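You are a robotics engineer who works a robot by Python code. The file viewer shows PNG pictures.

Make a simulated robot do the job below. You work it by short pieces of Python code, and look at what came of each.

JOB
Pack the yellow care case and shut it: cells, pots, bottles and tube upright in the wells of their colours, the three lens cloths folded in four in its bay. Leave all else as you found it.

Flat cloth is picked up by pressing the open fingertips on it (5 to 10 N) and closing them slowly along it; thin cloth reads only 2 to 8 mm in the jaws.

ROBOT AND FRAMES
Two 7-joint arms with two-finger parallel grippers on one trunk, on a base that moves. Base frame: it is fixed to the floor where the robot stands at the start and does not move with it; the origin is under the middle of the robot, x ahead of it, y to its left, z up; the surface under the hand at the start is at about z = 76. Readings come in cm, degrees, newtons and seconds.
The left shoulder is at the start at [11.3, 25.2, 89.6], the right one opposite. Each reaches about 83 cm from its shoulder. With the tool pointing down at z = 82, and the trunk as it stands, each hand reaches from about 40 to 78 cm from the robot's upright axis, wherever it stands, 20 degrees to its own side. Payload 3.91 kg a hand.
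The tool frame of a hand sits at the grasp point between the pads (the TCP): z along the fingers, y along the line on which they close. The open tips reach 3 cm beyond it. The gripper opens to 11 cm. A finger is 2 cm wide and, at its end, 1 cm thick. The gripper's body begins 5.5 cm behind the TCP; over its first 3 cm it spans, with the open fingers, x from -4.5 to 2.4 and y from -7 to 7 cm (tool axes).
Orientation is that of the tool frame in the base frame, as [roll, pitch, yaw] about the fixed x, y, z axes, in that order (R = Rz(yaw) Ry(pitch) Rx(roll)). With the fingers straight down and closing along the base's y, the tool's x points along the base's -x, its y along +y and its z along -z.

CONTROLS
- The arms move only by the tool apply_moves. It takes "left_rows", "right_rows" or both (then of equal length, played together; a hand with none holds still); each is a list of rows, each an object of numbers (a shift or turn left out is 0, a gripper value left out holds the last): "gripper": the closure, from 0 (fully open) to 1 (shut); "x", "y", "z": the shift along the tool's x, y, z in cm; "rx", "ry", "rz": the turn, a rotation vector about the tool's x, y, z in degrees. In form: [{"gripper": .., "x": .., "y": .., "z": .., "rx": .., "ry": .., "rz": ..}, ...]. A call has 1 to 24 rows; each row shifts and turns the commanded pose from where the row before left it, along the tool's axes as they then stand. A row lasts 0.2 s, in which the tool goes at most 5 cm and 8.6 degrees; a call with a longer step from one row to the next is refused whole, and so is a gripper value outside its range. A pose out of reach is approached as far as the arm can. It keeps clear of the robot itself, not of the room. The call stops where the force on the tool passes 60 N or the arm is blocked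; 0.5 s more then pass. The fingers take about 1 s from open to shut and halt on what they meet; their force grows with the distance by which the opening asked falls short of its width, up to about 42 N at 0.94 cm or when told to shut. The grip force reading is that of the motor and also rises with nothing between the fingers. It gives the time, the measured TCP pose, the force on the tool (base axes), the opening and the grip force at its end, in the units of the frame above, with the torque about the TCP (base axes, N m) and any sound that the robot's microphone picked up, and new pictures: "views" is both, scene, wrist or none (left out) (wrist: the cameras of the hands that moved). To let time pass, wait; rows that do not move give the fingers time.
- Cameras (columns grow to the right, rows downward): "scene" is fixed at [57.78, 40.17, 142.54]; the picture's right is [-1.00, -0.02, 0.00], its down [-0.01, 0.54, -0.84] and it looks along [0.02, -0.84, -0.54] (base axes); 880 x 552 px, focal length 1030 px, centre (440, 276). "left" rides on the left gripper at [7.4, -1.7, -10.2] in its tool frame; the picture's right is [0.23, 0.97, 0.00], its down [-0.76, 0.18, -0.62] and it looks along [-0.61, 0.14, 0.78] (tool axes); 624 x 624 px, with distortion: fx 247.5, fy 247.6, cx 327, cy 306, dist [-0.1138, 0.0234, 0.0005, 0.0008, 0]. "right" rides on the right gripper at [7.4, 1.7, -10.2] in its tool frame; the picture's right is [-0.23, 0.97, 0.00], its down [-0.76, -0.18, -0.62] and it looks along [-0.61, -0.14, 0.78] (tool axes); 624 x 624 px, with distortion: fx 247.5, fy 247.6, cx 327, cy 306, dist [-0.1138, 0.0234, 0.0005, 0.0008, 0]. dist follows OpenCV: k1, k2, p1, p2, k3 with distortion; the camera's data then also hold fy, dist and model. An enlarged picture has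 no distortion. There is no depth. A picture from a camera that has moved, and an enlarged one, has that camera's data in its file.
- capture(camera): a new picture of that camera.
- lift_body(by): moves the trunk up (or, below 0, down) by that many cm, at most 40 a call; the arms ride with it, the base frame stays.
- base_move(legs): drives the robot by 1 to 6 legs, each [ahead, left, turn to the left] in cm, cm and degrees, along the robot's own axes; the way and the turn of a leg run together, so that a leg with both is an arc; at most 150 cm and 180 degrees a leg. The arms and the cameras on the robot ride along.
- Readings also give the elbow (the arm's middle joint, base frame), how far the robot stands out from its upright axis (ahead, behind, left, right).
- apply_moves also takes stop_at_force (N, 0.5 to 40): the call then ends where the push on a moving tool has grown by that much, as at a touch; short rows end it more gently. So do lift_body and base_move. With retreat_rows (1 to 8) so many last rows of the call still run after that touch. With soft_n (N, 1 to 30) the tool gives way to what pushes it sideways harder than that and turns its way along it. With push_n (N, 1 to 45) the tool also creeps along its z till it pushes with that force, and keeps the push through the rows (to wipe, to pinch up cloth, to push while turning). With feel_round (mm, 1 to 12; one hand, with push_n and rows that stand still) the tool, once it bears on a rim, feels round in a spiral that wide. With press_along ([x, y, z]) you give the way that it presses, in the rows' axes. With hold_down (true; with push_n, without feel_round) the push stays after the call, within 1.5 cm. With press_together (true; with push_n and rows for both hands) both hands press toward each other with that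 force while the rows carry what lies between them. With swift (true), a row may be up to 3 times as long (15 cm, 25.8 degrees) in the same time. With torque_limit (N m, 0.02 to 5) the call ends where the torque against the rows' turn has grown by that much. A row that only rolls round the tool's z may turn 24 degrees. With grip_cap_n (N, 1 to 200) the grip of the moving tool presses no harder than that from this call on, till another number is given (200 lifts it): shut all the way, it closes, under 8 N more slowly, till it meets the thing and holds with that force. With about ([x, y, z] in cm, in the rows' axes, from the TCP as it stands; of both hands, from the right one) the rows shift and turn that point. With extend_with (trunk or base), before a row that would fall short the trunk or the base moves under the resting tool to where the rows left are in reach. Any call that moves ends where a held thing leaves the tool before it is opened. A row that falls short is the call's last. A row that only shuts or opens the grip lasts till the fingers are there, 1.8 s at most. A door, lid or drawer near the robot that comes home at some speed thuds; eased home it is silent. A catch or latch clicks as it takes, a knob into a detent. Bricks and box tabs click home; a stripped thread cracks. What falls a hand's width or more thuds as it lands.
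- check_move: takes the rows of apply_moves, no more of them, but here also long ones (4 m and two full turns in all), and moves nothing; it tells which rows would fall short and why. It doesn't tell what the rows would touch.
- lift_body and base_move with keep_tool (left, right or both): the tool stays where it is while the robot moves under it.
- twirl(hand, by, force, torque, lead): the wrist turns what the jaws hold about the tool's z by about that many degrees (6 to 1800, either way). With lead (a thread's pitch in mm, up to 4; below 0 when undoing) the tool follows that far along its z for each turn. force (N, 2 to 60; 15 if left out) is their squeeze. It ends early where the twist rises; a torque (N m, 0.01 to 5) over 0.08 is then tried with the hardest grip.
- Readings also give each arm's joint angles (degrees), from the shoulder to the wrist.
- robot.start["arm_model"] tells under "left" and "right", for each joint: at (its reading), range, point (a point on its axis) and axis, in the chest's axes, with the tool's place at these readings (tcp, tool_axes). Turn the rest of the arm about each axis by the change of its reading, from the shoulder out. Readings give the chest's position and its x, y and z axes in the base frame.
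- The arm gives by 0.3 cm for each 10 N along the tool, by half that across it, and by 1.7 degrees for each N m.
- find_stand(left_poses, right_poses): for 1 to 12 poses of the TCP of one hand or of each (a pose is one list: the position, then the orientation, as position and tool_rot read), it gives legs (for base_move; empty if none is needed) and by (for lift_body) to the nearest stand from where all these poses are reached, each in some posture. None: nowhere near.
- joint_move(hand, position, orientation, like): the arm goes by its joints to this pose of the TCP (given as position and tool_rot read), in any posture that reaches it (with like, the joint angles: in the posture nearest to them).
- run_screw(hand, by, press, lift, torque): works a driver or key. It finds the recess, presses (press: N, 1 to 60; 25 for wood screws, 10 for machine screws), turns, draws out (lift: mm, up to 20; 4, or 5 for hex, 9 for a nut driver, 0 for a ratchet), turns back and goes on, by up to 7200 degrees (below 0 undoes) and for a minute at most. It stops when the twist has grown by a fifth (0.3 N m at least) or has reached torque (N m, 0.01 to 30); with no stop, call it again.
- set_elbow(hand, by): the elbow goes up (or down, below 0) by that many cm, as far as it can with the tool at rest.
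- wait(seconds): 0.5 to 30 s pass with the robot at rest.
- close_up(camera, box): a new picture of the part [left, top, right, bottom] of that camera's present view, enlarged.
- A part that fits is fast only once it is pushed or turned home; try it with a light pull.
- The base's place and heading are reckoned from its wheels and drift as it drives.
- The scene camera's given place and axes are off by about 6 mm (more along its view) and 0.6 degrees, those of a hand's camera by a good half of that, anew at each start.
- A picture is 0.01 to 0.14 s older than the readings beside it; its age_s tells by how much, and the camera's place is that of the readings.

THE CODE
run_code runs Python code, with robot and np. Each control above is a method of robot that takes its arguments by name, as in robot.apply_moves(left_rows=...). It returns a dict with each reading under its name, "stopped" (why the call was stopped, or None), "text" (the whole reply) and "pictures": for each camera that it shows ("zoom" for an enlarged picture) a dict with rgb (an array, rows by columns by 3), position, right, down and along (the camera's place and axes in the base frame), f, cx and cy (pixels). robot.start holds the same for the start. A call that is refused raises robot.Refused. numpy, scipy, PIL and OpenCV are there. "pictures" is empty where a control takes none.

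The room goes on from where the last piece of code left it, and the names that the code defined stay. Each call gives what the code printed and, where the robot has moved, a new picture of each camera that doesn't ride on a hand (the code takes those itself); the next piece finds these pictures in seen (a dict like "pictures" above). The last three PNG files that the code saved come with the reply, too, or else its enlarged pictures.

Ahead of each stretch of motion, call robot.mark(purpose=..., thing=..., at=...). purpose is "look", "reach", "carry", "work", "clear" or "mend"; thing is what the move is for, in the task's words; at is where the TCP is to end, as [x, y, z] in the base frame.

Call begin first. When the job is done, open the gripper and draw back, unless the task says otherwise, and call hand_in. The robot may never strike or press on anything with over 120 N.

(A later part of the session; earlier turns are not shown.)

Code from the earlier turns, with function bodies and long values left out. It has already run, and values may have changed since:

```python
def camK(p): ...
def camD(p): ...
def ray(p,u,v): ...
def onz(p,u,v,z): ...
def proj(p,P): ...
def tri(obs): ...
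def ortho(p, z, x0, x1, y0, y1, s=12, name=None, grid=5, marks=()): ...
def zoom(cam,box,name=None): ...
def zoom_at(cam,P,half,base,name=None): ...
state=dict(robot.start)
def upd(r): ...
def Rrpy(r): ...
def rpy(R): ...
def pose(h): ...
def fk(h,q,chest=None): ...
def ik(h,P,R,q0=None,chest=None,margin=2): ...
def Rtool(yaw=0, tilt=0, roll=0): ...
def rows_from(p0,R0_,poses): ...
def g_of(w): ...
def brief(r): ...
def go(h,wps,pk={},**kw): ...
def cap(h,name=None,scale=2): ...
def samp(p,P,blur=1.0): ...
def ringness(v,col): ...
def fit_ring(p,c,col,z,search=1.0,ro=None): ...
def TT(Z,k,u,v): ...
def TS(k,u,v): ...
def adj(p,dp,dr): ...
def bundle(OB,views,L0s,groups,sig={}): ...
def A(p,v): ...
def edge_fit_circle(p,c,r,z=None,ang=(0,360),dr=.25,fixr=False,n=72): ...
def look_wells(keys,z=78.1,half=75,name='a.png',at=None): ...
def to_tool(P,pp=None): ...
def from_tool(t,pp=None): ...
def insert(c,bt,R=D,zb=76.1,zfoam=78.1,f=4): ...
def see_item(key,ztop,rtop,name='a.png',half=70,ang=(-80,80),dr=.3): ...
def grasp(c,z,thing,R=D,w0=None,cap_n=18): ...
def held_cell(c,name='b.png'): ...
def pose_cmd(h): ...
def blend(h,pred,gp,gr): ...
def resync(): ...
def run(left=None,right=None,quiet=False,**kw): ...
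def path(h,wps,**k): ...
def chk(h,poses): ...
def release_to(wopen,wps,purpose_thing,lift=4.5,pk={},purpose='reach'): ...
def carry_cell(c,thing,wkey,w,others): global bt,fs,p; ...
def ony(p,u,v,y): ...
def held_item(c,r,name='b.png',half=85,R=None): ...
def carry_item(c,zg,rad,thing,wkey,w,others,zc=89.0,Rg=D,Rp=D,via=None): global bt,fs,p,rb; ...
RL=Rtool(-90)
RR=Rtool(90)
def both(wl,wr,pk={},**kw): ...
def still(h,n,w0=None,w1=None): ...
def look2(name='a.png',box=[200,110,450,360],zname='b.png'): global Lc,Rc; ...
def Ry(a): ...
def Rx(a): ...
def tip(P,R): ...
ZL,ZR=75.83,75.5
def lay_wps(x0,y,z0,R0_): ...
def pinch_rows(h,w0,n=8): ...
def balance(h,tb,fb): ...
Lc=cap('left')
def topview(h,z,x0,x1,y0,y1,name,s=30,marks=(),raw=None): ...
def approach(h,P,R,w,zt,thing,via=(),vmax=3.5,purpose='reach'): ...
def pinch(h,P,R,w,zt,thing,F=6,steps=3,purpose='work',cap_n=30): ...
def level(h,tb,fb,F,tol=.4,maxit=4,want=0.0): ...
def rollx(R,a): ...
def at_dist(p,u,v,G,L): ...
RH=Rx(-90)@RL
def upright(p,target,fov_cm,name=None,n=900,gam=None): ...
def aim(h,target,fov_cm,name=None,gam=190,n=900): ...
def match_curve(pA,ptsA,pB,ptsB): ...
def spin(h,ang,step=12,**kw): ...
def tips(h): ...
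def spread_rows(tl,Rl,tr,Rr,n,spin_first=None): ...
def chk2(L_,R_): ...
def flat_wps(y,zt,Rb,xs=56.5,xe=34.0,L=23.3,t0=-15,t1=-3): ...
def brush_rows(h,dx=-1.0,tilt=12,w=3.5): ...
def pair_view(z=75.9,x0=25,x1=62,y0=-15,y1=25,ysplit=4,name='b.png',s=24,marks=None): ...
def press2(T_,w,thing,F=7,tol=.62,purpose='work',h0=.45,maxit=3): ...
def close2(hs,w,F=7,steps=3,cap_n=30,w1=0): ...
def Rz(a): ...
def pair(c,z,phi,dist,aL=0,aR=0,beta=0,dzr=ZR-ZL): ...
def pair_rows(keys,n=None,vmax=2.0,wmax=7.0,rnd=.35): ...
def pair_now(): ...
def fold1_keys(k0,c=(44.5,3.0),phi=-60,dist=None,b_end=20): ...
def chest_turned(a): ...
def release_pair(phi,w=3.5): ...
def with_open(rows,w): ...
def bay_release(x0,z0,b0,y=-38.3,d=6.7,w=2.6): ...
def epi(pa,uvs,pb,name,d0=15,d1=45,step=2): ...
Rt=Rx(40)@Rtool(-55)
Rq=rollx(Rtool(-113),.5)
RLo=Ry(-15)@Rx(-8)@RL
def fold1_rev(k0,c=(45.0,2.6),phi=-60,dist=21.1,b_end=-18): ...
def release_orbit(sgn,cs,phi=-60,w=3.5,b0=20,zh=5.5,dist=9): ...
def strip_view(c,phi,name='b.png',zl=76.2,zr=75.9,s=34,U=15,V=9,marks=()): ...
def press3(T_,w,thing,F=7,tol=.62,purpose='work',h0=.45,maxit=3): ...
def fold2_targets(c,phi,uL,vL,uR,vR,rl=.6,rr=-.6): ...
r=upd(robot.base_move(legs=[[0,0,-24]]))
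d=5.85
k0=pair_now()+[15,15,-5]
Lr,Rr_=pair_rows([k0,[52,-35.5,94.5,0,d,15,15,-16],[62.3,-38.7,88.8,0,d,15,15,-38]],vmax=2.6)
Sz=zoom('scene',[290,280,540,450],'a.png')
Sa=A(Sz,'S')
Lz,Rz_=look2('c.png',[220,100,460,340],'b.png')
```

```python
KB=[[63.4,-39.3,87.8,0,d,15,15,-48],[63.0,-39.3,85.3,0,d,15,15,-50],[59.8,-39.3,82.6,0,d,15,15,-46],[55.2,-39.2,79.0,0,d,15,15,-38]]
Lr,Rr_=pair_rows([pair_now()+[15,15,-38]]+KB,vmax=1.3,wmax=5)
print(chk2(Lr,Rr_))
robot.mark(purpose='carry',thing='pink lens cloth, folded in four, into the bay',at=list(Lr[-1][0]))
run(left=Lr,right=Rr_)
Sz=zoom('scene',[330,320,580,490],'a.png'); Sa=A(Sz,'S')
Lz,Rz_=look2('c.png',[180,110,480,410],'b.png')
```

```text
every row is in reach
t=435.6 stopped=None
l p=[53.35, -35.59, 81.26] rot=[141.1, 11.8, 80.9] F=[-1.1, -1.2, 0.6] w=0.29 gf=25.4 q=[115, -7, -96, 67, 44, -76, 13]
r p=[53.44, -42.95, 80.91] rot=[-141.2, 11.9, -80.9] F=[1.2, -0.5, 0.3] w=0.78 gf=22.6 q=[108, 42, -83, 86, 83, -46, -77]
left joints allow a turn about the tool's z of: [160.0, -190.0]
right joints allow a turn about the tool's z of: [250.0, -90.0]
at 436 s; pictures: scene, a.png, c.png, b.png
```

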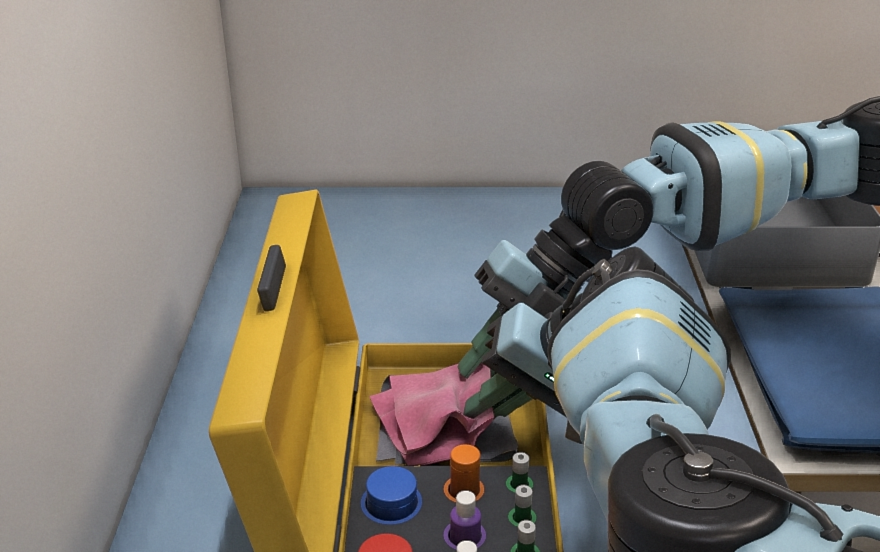

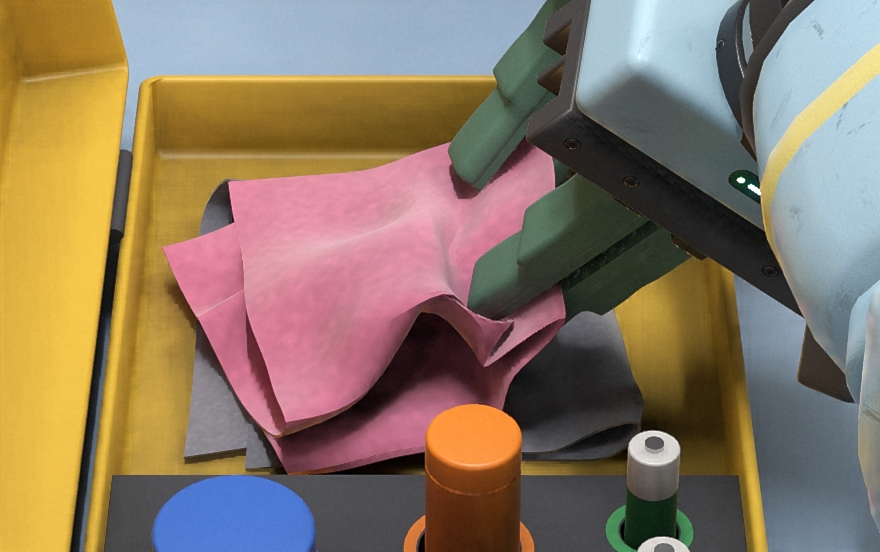

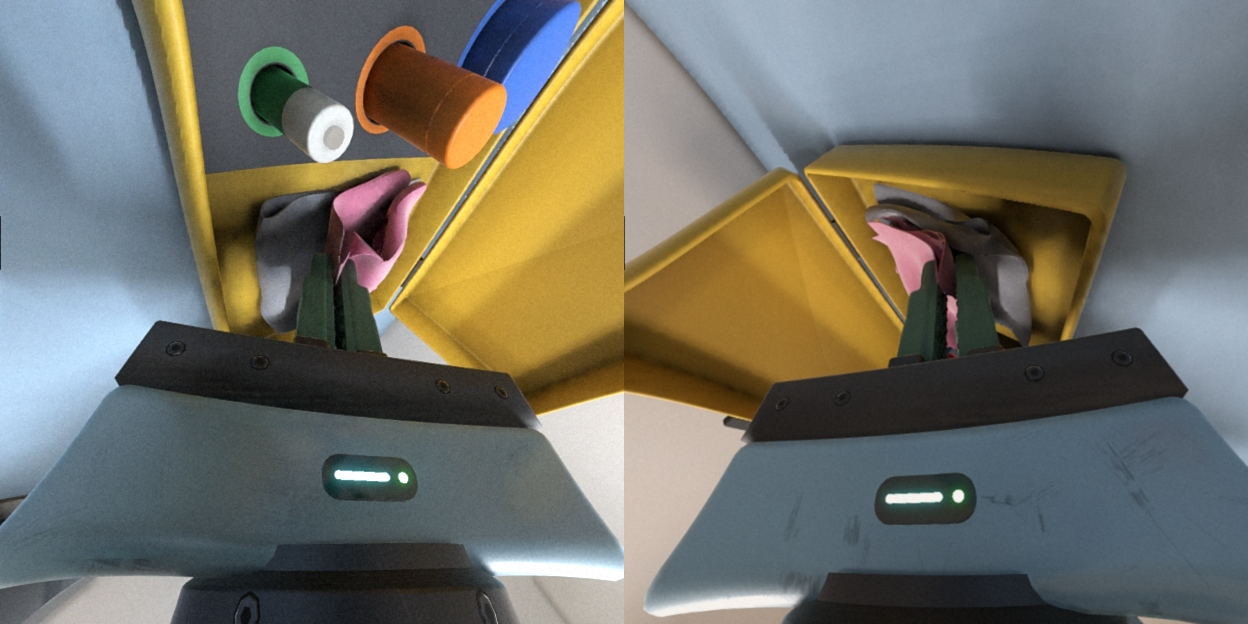

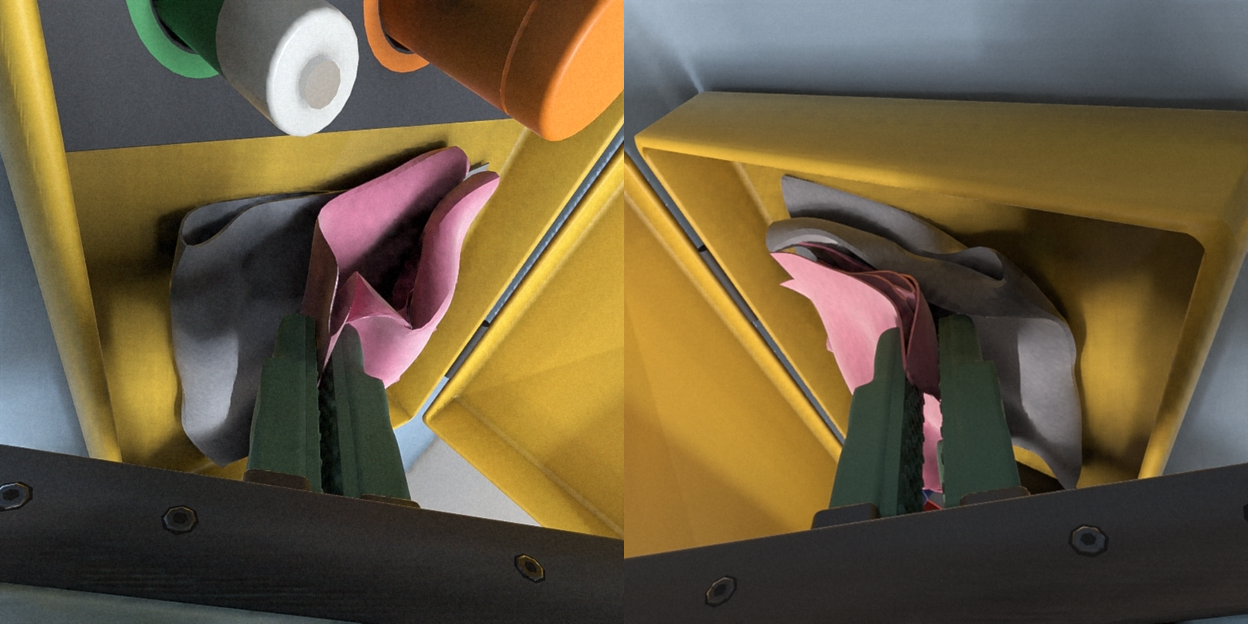

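```python
Lr,Rr_=bay_release(55.2,79.0,-38,y=-39.2,d=d,w=2.8)
robot.mark(purpose='clear',thing='pink lens cloth',at=list(Lr[-1][0]))
run(left=Lr,right=Rr_)
Sz=zoom('scene',[330,320,580,490],'a.png'); Sa=A(Sz,'S')
Lz,Rz_=look2('c.png',[200,100,460,360],'b.png')
```

```text
t=437.9 stopped=None
l p=[49.61, -35.55, 90.92] rot=[158.3, 14.1, 84.5] F=[-1.1, -1.2, 0.7] w=2.77 gf=0.0 q=[121, -6, -81, 68, 62, -86, 5]
r p=[49.64, -42.85, 90.62] rot=[-158.3, 13.9, -84.6] F=[0.8, -1.0, -0.3] w=2.83 gf=0.1 q=[122, 41, -82, 86, 96, -72, -74]
left joints allow a turn about the tool's z of: [180.0, -180.0]
right joints allow a turn about the tool's z of: [250.0, -90.0]
at 438 s; pictures: scene, a.png, c.png, b.png
```

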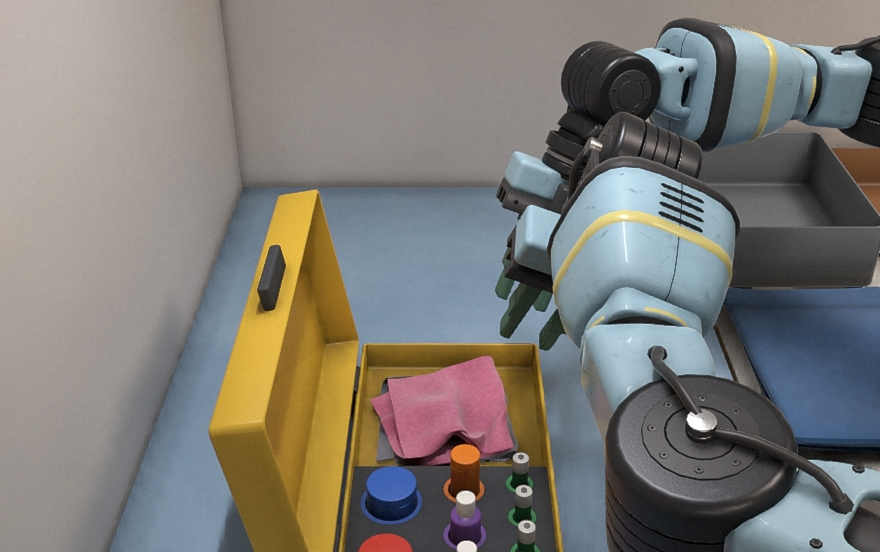

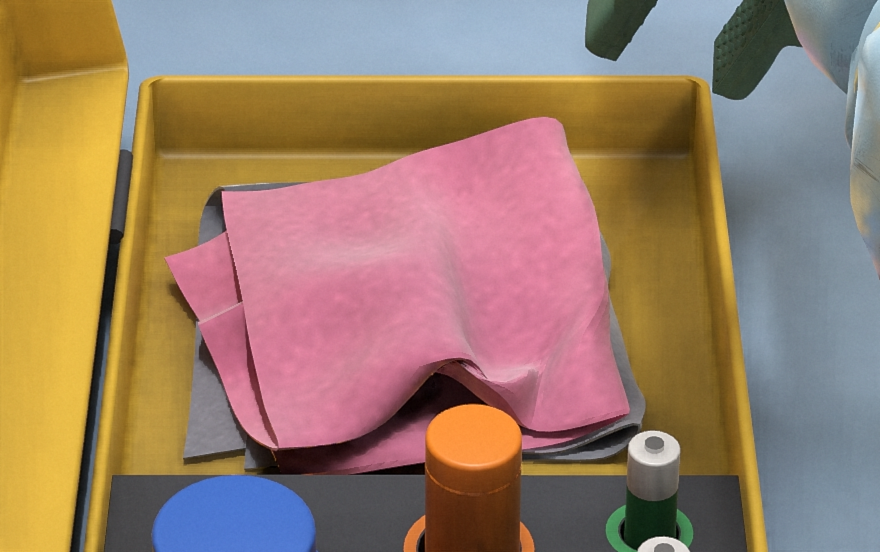

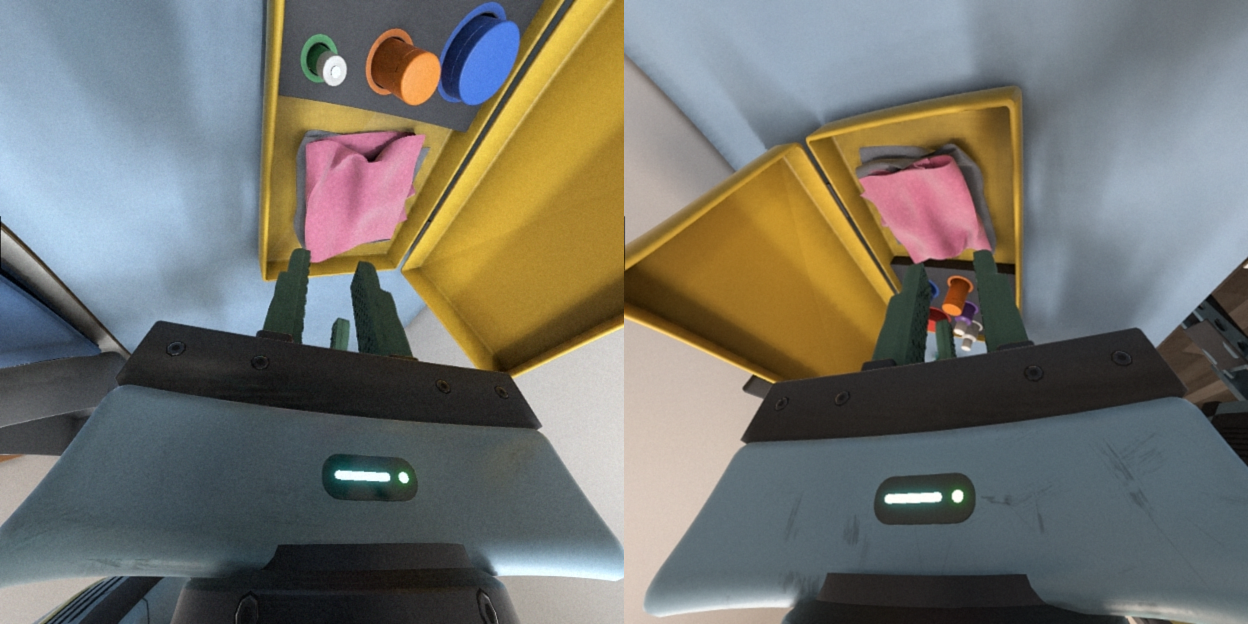

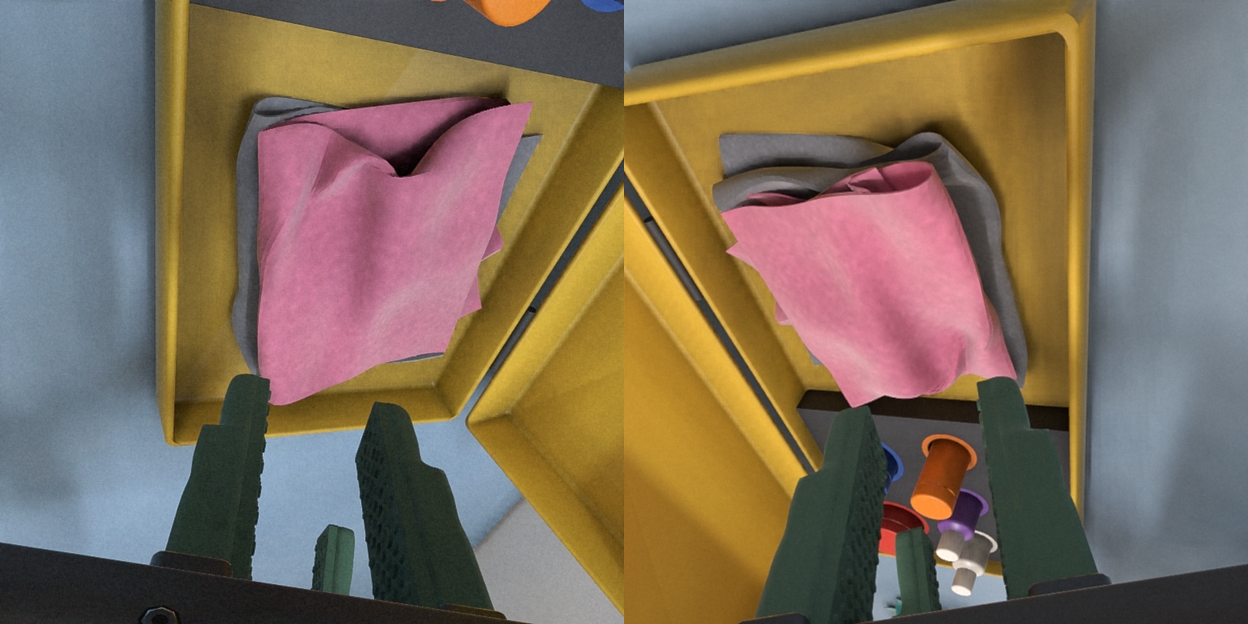

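```python
for nm,(u,v),(a,b) in (('arch',(460,360),(400,176)),('top tube end',(277,447),(531,103)),('front left',(628,413),(259,132)),('front right',(550,118),(278,404)),('back right',(222,191),(443,352)),('2nd corner',(166,258),(481,308)),('bottom tube',(280,470),(500,99))):
    X,e=tri([(Sa,u,v),(Lz,a,b)]); print(nm,np.round(X,1),e)
ortho(Sa,78,47,68,-49,-28,36,'a.png')
```

```text
arch [ 56.8 -33.8  78.8] [0.05, 0.05]
top tube end [ 62.  -31.3  77.7] [0.08, 0.08]
front left [ 51.8 -33.7  76.9] [0.09, 0.09]
front right [ 53.9 -44.9  79.4] [0.02, 0.02]
back right [ 64.3 -43.5  77.4] [0.05, 0.05]
2nd corner [ 66.  -41.1  76.7] [0.04, 0.04]
bottom tube [ 61.9 -31.8  76.1] [0.22, 0.22]
at 438 s; pictures: a.png
```

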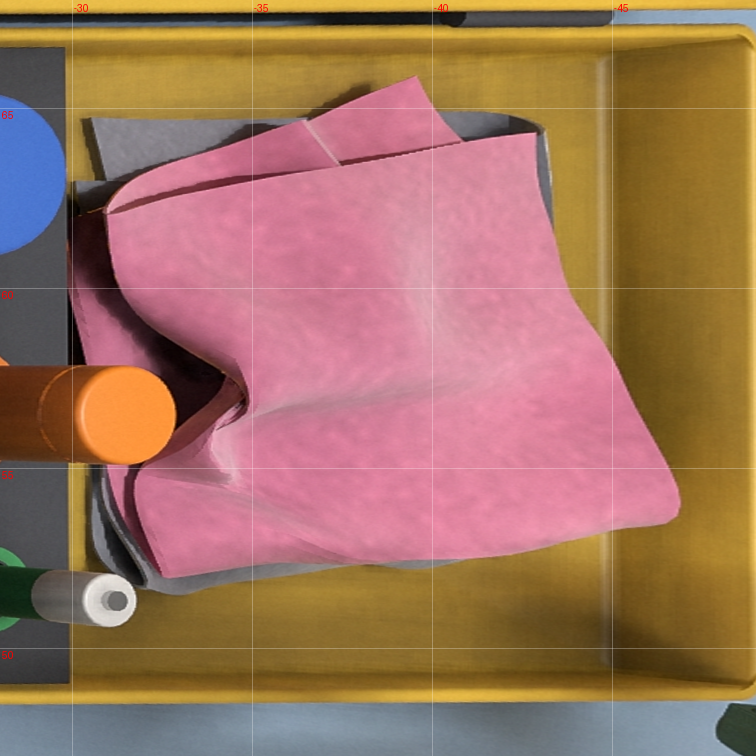

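```python
Rs=rollx(Rx(-8)@RL,.6); c=np.array([56.6,-34.2])
pl=path('left',[(tip([*c,83],Rs),Rs,6.5),(tip([*c,77.7],Rs),Rs,6.5)],vmax=2.5)
pr=path('right',[(np.array([46,-44,94.]),Ry(-15)@Rx(12)@RR,None)],n=len(pl))
print(chk2(pl,pr))
robot.mark(purpose='work',thing='pink lens cloth, smooth it flat',at=list(pl[-1][0]))
run(left=pl,right=pr)
Sz=zoom('scene',[330,320,580,490],'a.png')
Lz,Rz_=look2('c.png',[170,120,490,440],'b.png')
```

```text
left hand would fall short: row 5, 7, 8 (row 5: the arm would meet the robot's body; short by 1.0 cm and 2.0 degrees; the last pose is in reach with the trunk moved by -5.0 cm; with extend_with the robot looks for a place from which the rows are in reach)
t=439.2 stopped=None
l p=[55.94, -33.91, 85.73] rot=[179.1, 8.5, 89.5] F=[-0.9, -1.2, 0.5] w=6.5 gf=0.0 q=[119, -15, -74, 30, 75, -86, -22]
r p=[47.1, -43.68, 92.99] rot=[-162.6, 12.4, -86.1] F=[0.7, -0.9, -0.2] w=2.83 gf=0.0 q=[125, 43, -82, 88, 97, -79, -72]
left hand out of reach, approached as far as the arm can: row 5 (row 5: the arm would meet the robot's body; short by 1.0 cm and 2.0 degrees)
left joints allow a turn about the tool's z of: [150.0, -190.0]
right joints allow a turn about the tool's z of: [240.0, -100.0]
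at 439 s; pictures: scene, a.png, c.png, b.png
```

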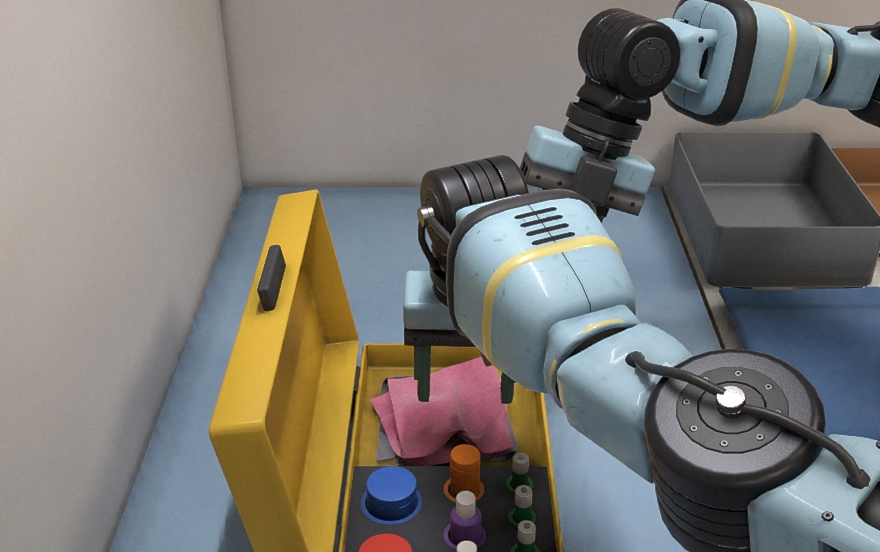

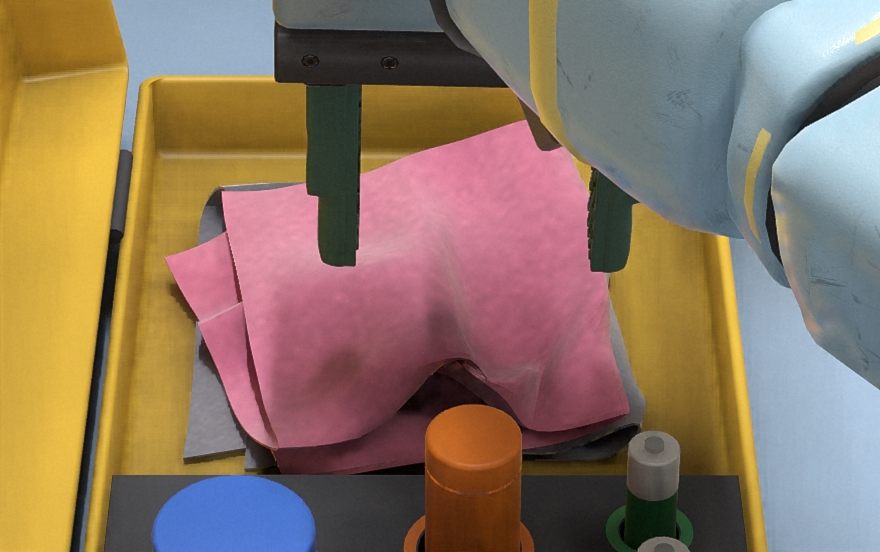

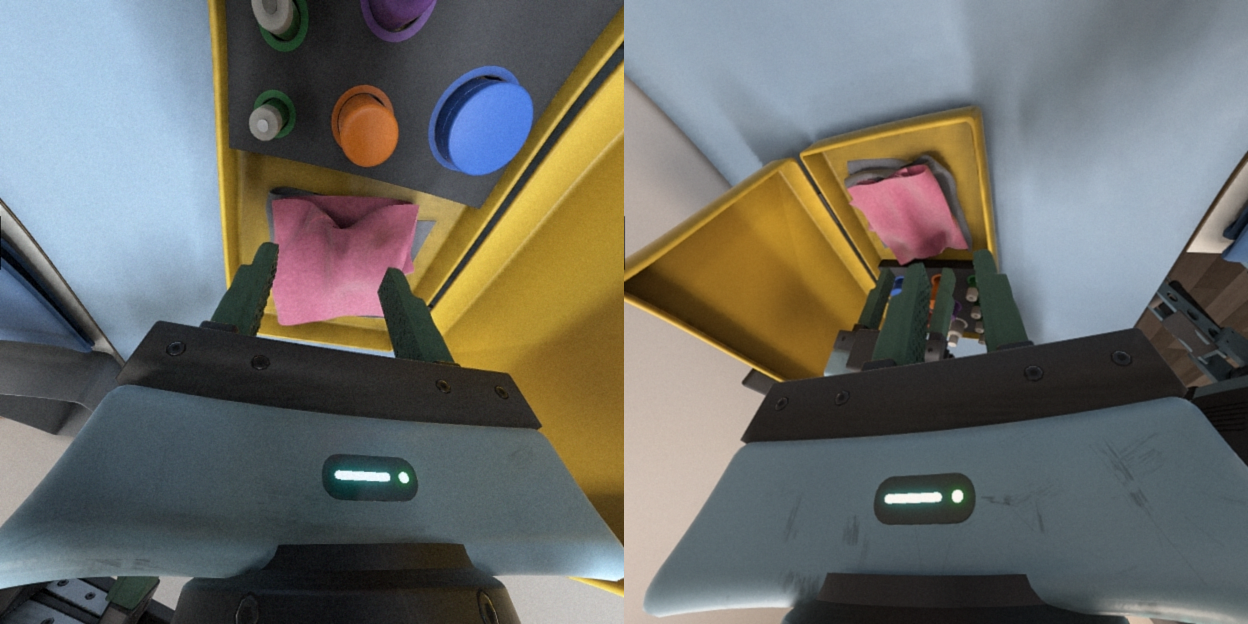

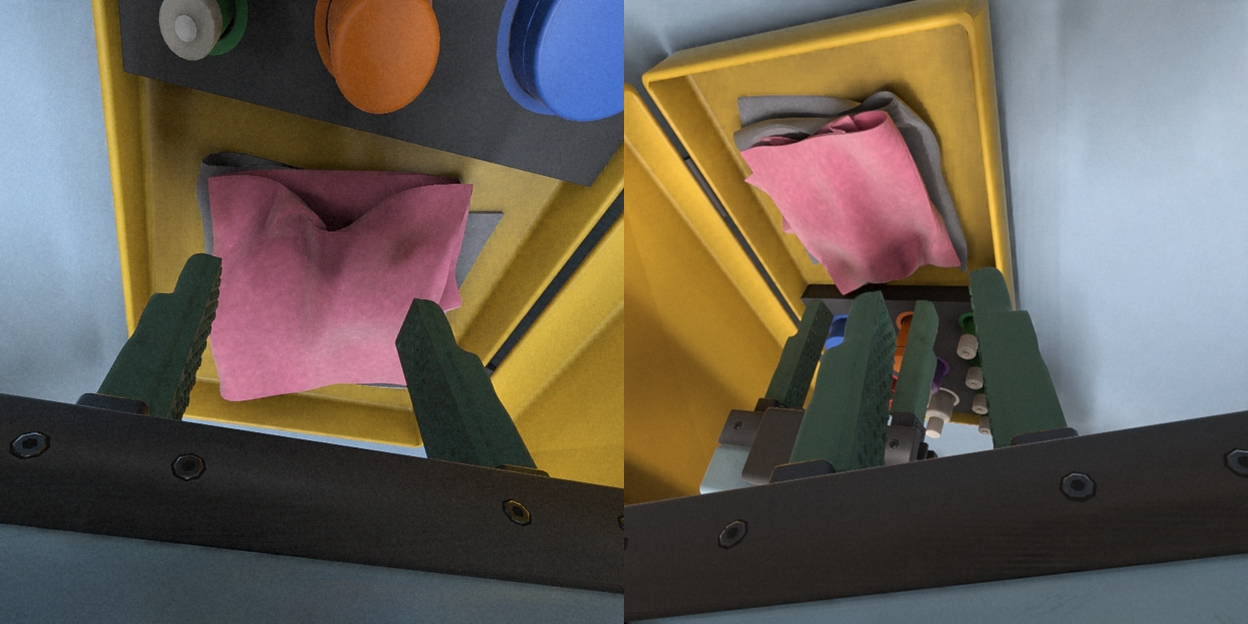

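```python
resync()
for ln in(18,22):
    Rs=rollx(Rx(-ln)@RL,.6); c=np.array([56.4,-34.4])
    pl=path('left',[(tip([*c,80],Rs),Rs,6.5),(tip([*c,76.6],Rs),Rs,6.5)],vmax=2.0); print(ln,chk('left',pl))
```

```text
18 every row is in reach
22 every row is in reach
at 439 s; pictures: scene
```

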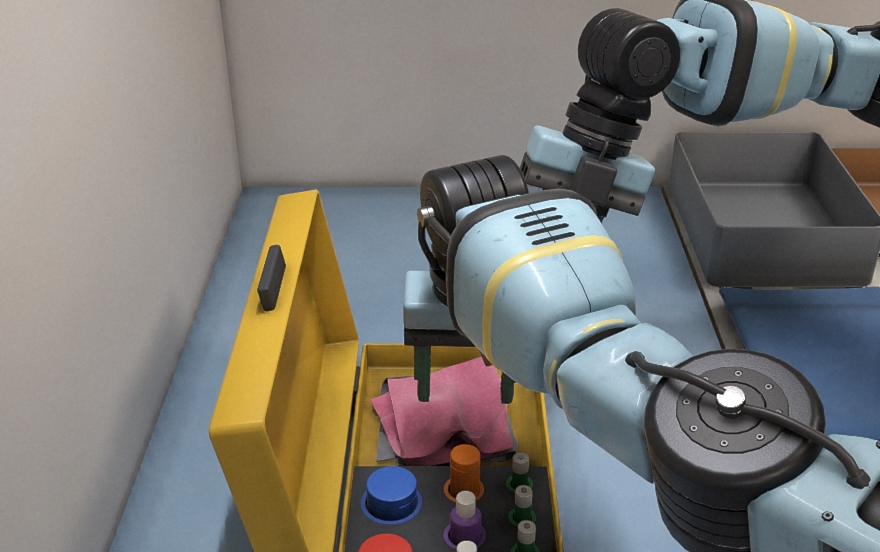

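```python
ortho(Lz,77.3,47,68,-49,-28,36,'a.png',marks=[(56.4+3.75,-33.5),(56.4-3.75,-33.5)])
```

```text
at 439 s; pictures: a.png
```

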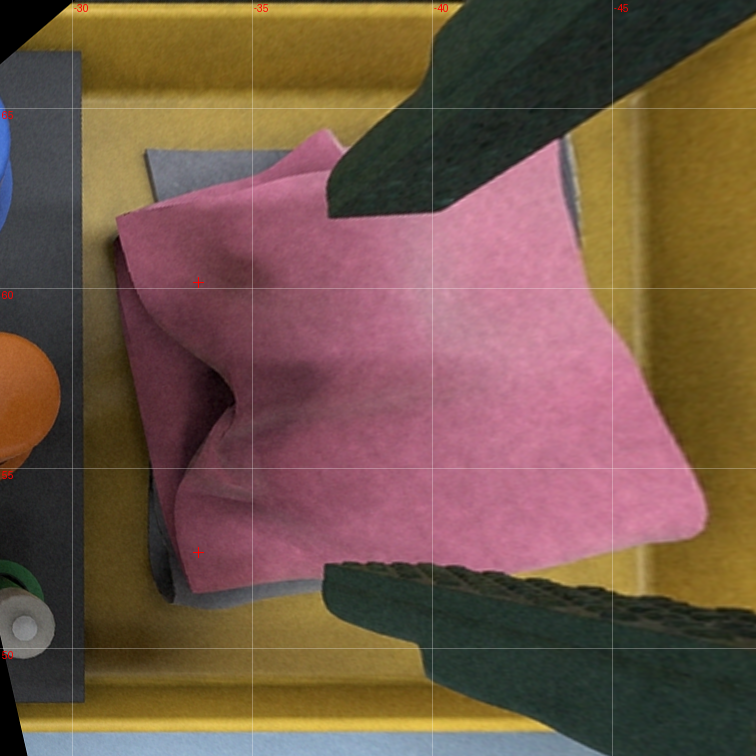

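```python
Rs=rollx(Rx(-20)@RL,.6); c=np.array([56.5,-34.7])
robot.mark(purpose='work',thing='pink lens cloth, smooth it flat',at=list(tip([*c,77.3],Rs)))
go('left',[(tip([*c,80.5],Rs),Rs,None),(tip([*c,77.8],Rs),Rs,None)],pk=dict(vmax=2.0),quiet=True)
run(left=still('left',2)+still('left',2,6.5,8.6),push_n=4)
t0=tips('left'); print(t0)
a=zoom('left',[170,120,490,440],'c.png')
robot.mark(purpose='clear',thing='pink lens cloth',at=[53,-32,90])
Rn=Ry(-8)@Rx(-15)@RL
go('left',[(tip(t0+[0,.3,3],Rs),Rs,None),(np.array([52,-31,91.]),Rn,None)],pk=dict(vmax=2.5))
Sz=zoom('scene',[330,320,580,490],'a.png'); Sa=A(Sz,'S')
Lz,Rz_=look2('d.png',[170,120,490,440],'b.png')
```

```text
t=442.2 stopped=None
l p=[56.63, -33.98, 79.87] rot=[-179.6, 20.0, 90.1] F=[-0.5, -0.7, 2.2] w=8.6 gf=0.0 q=[110, -5, -74, 44, 75, -73, -19]
r p=[47.14, -43.67, 92.99] rot=[-162.7, 12.5, -86.1] F=[1.1, -1.0, -0.3] w=2.83 gf=0.0 q=[125, 43, -82, 88, 97, -79, -72]
left joints allow a turn about the tool's z of: [150.0, -190.0]
[ 56.60491838 -35.00603698  77.05102518]
t=444.1 stopped=None
l p=[52.0, -30.96, 91.02] rot=[172.1, 15.0, 88.1] F=[-1.3, -1.2, 0.8] w=8.6 gf=0.1 q=[119, 2, -75, 70, 73, -87, 0]
r p=[47.14, -43.68, 92.98] rot=[-162.7, 12.5, -86.1] F=[1.1, -0.5, -0.1] w=2.83 gf=0.1 q=[125, 43, -82, 88, 97, -79, -72]
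left joints allow a turn about the tool's z of: [170.0, -190.0]
at 444 s; pictures: scene, a.png, d.png, b.png
```

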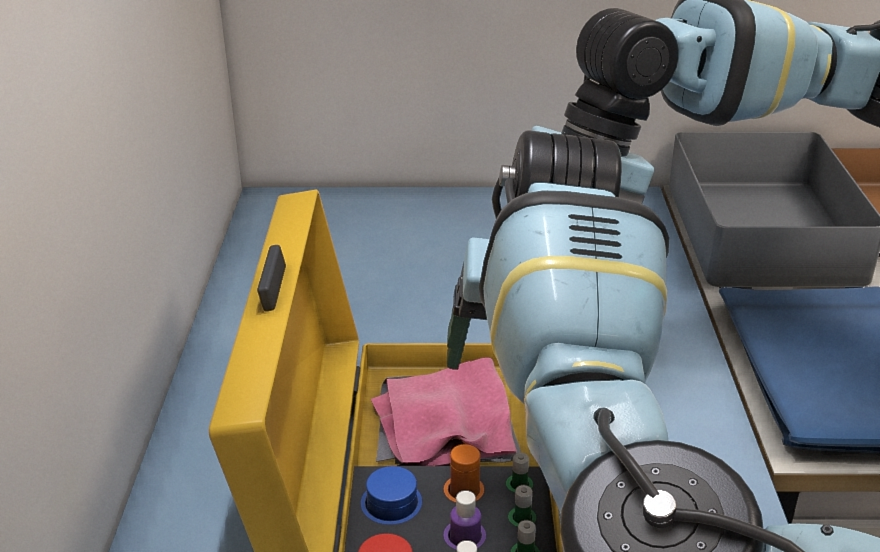

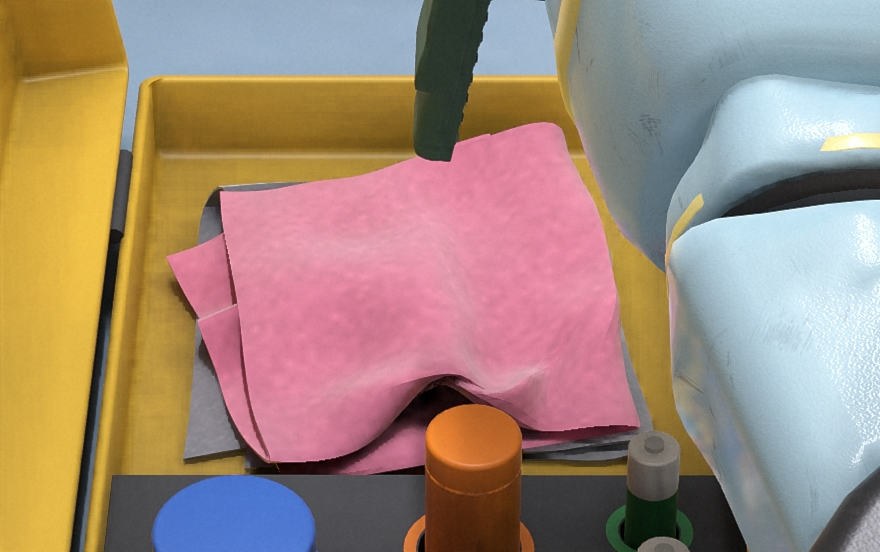

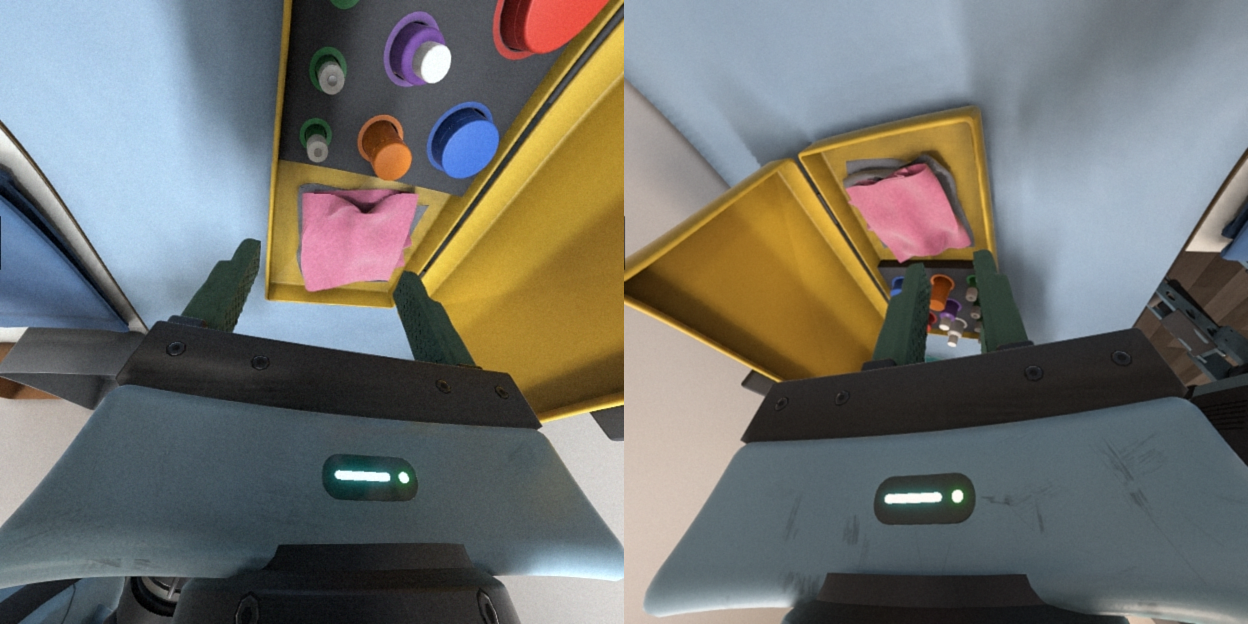

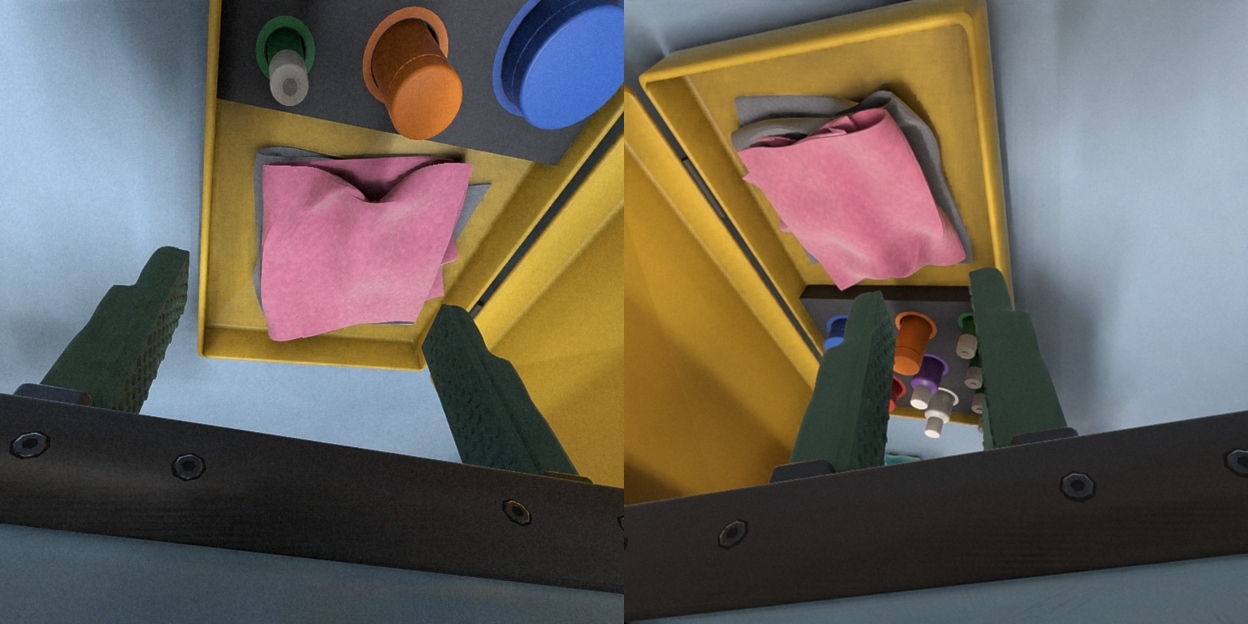

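```python
hd=state['robot x, y, heading'][2]; print(hd)
for H in(8,10,12,15):
    ch=chest_turned(H-hd); out=[]
    for z in(ZR,ZR+4):
        R=Rtool(94); q,e=ik('right',tip([68.2,5.7,z],R),R,[120,0,-90,50,95,-80,-40],ch); out.append((round(e,2),np.round(q).astype(int).tolist()))
    print(H,out)
    for nm,h,P,R,q0 in(('layL','left',[31.3,14.8,77],Ry(9)@Rx(-8)@RL,[102,49,-83,139,71,-86,-2]),('layR','right',[31.3,-5.5,77],Ry(9)@Rx(8)@RR,[121,29,-102,132,75,-75,17]),('sprL','left',[55.5,14.8,101],RLo,[130,35,-69,105,91,-101,-21]),('apex','right',[39.5,-7,86],Rt,[128,54,-100,131,100,-45,128]),('S1','left',[40.9,3.9,76],Rq,[104,21,-82,114,74,-97,-23])):
        q,e=ik(h,tip(P,R),R,q0,ch); print('    ',nm,round(e,2),np.round(q).astype(int).tolist())
```

```text
-24.3
8 [(0.2, [116, -14, -91, 11, 88, -83, -61]), (0.0, [121, -12, -94, 15, 92, -87, -58])]
     layL 0.0 [103, 39, -82, 131, 85, -90, -6]
     layR 0.0 [120, 39, -101, 138, 85, -73, 17]
     sprL 0.0 [131, 24, -70, 91, 89, -98, -32]
     apex 0.0 [129, 66, -101, 138, 97, -45, 131]
     S1 0.0 [105, 11, -84, 106, 74, -98, -28]
10 [(0.0, [117, -5, -95, 27, 91, -83, -52]), (0.0, [121, -3, -94, 31, 92, -86, -51])]
     layL 0.0 [104, 36, -82, 129, 85, -90, -7]
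     layR 0.0 [120, 41, -101, 140, 84, -73, 19]
     sprL 0.0 [131, 21, -71, 88, 88, -97, -34]
     apex 0.0 [129, 70, -101, 140, 96, -46, 131]
     S1 0.0 [106, 9, -84, 104, 74, -97, -30]
12 [(0.0, [118, 2, -95, 36, 91, -83, -48]), (0.0, [121, 3, -94, 39, 92, -86, -46])]
     layL 0.0 [104, 33, -82, 128, 86, -91, -8]
     layR 0.0 [120, 44, -102, 141, 84, -73, 20]
     sprL 0.0 [135, 19, -77, 86, 92, -93, -35]
     apex 0.0 [129, 73, -101, 142, 96, -46, 132]
     S1 0.0 [106, 7, -84, 102, 74, -97, -31]
15 [(0.0, [118, 9, -96, 46, 91, -82, -43]), (0.0, [122, 10, -94, 47, 92, -86, -42])]
     layL 0.0 [104, 30, -82, 125, 86, -91, -10]
     layR 0.78 [138, 41, -121, 142, 88, -58, 21]
     sprL 0.0 [134, 14, -75, 82, 91, -94, -37]
     apex 0.81 [168, 71, -144, 142, 105, -34, 124]
     S1 0.0 [106, 3, -85, 99, 74, -97, -34]
at 444 s; pictures: none, as the robot has not moved
```

```python
hd=state['robot x, y, heading'][2]; T=Rz(hd-12)
wl=[(np.array([50.5,-26,96.]),Ry(-8)@Rx(-8)@RL,None),(T@np.array([49,24,98.]),T@Ry(-8)@Rx(-10)@RL,3.5)]
wr=[(T@np.array([56,1,97.]),T@Ry(-8)@Rtool(94),3.0)]
n=max(len(path('left',wl)),len(path('right',wr))); pl,pr=path('left',wl,n=n),path('right',wr,n=n)
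c_=chk2(pl,pr); print(n,c_,[round(float(np.linalg.norm(a[0]-b[0])),1) for a,b in zip(pl,pr)])
if c_.startswith('every'):
    robot.mark(purpose='reach',thing='teal lens cloth corner',at=[56,1,97])
    run(left=pl,right=pr,quiet=True)
    r=upd(robot.base_move(legs=[[0,0,12-hd-0.6]])); brief(r); resync()
    print(state['robot x, y, heading'])
    look2('a.png',None)
    topview('right',75.75,59,76,1,20,'b.png',s=46)
```

```text
9 every row is in reach [14.0, 14.7, 16.0, 17.6, 19.2, 20.8, 22.4, 23.6, 24.1]
t=448.3 stopped=None
l p=[49.1, 23.59, 97.97] rot=[172.0, 10.2, 88.1] F=[-0.2, -1.5, 0.6] w=3.46 gf=0.0 q=[120, 35, -65, 101, 91, -100, -36]
r p=[56.02, 0.67, 96.96] rot=[-172.1, -0.9, -86.6] F=[0.9, 0.1, 0.0] w=2.83 gf=0.1 q=[136, 26, -88, 93, 94, -96, -15]
[-0.13, -0.0, 11.4]
at 448 s; pictures: scene, a.png, b.png
```

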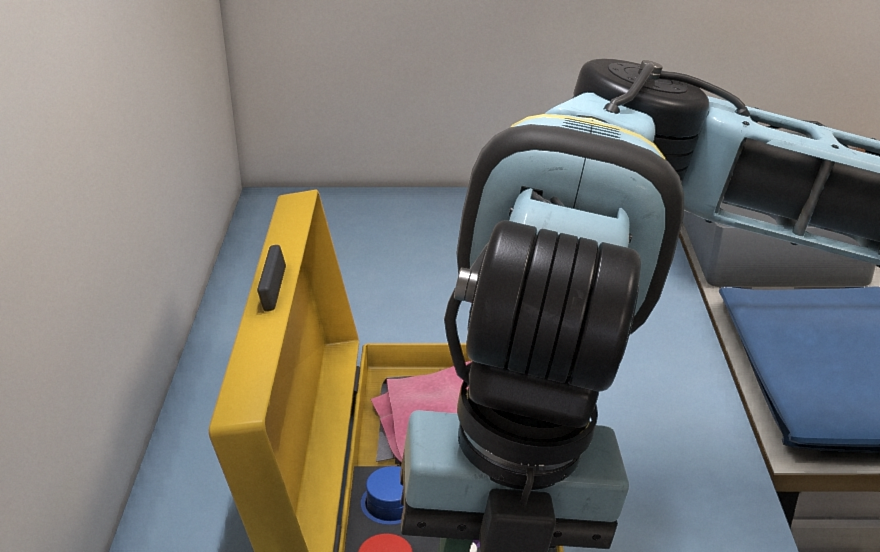

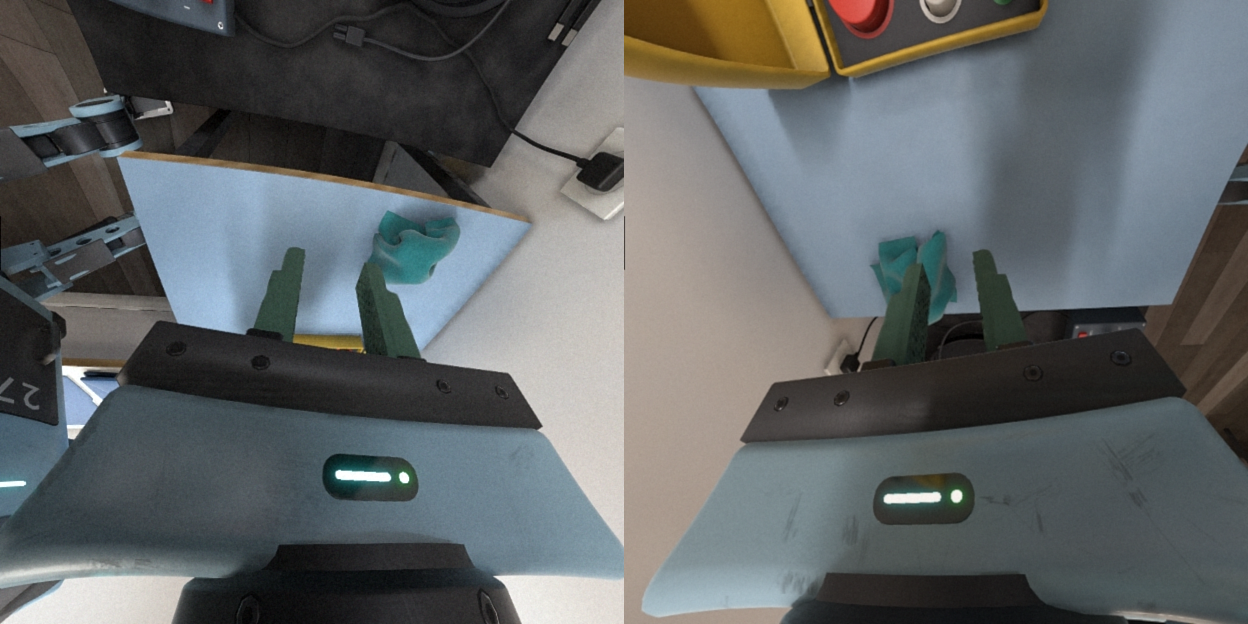

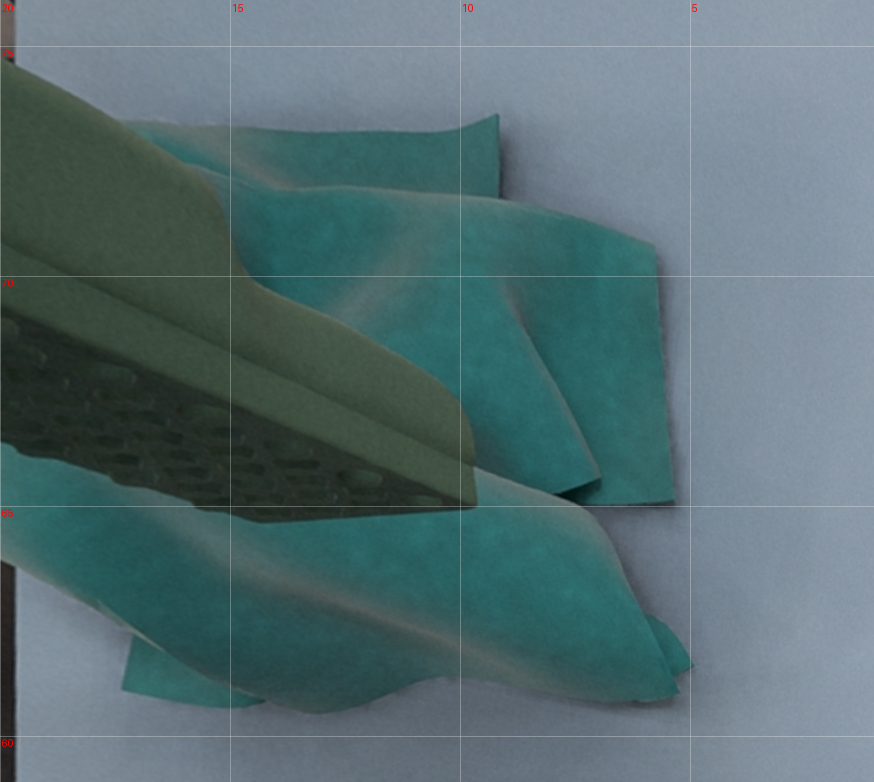

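```python
Rp=rollx(Rtool(94,tilt=-1.5),-.6)
wr=[(np.array([64,4.5,87.]),Ry(-3)@Rtool(94),None),(tip([67.75,5.6,ZR+3.2],Rp),Rp,None)]
wl=[(np.array([48,25,93.]),Rx(-50)@RL,None),(np.array([47,25,88.]),RH,None)]
n=max(len(path('left',wl)),len(path('right',wr))); pl,pr=path('left',wl,n=n),path('right',wr,n=n)
c_=chk2(pl,pr+[(tip([67.8,5.85,ZR],Rp),Rp,None)]); print(n,c_)
if c_.startswith('every'):
    robot.mark(purpose='reach',thing='teal lens cloth corner',at=list(pr[-1][0]))
    run(left=pl,right=pr)
    tp=tips('right'); e=Rp[:,1]
    topview('right',75.75,61,74,0,13,'b.png',s=60,marks=[tp+e*1.9,tp-e*1.9],raw='a.png')
```

```text
13 every row is in reach
t=451.3 stopped=None
l p=[47.07, 24.98, 88.03] rot=[136.2, 89.7, 46.4] F=[-0.4, -0.7, 1.1] w=3.46 gf=0.1 q=[71, 40, -36, 88, 138, -76, -80]
r p=[67.71, 5.58, 81.71] rot=[179.7, -1.3, -85.9] F=[1.1, -0.4, -0.2] w=2.83 gf=0.0 q=[120, 2, -93, 38, 90, -87, -46]
left joints allow a turn about the tool's z of: [100.0, -270.0]
right joints allow a turn about the tool's z of: [220.0, -120.0]
at 451 s; pictures: scene, a.png, b.png
```

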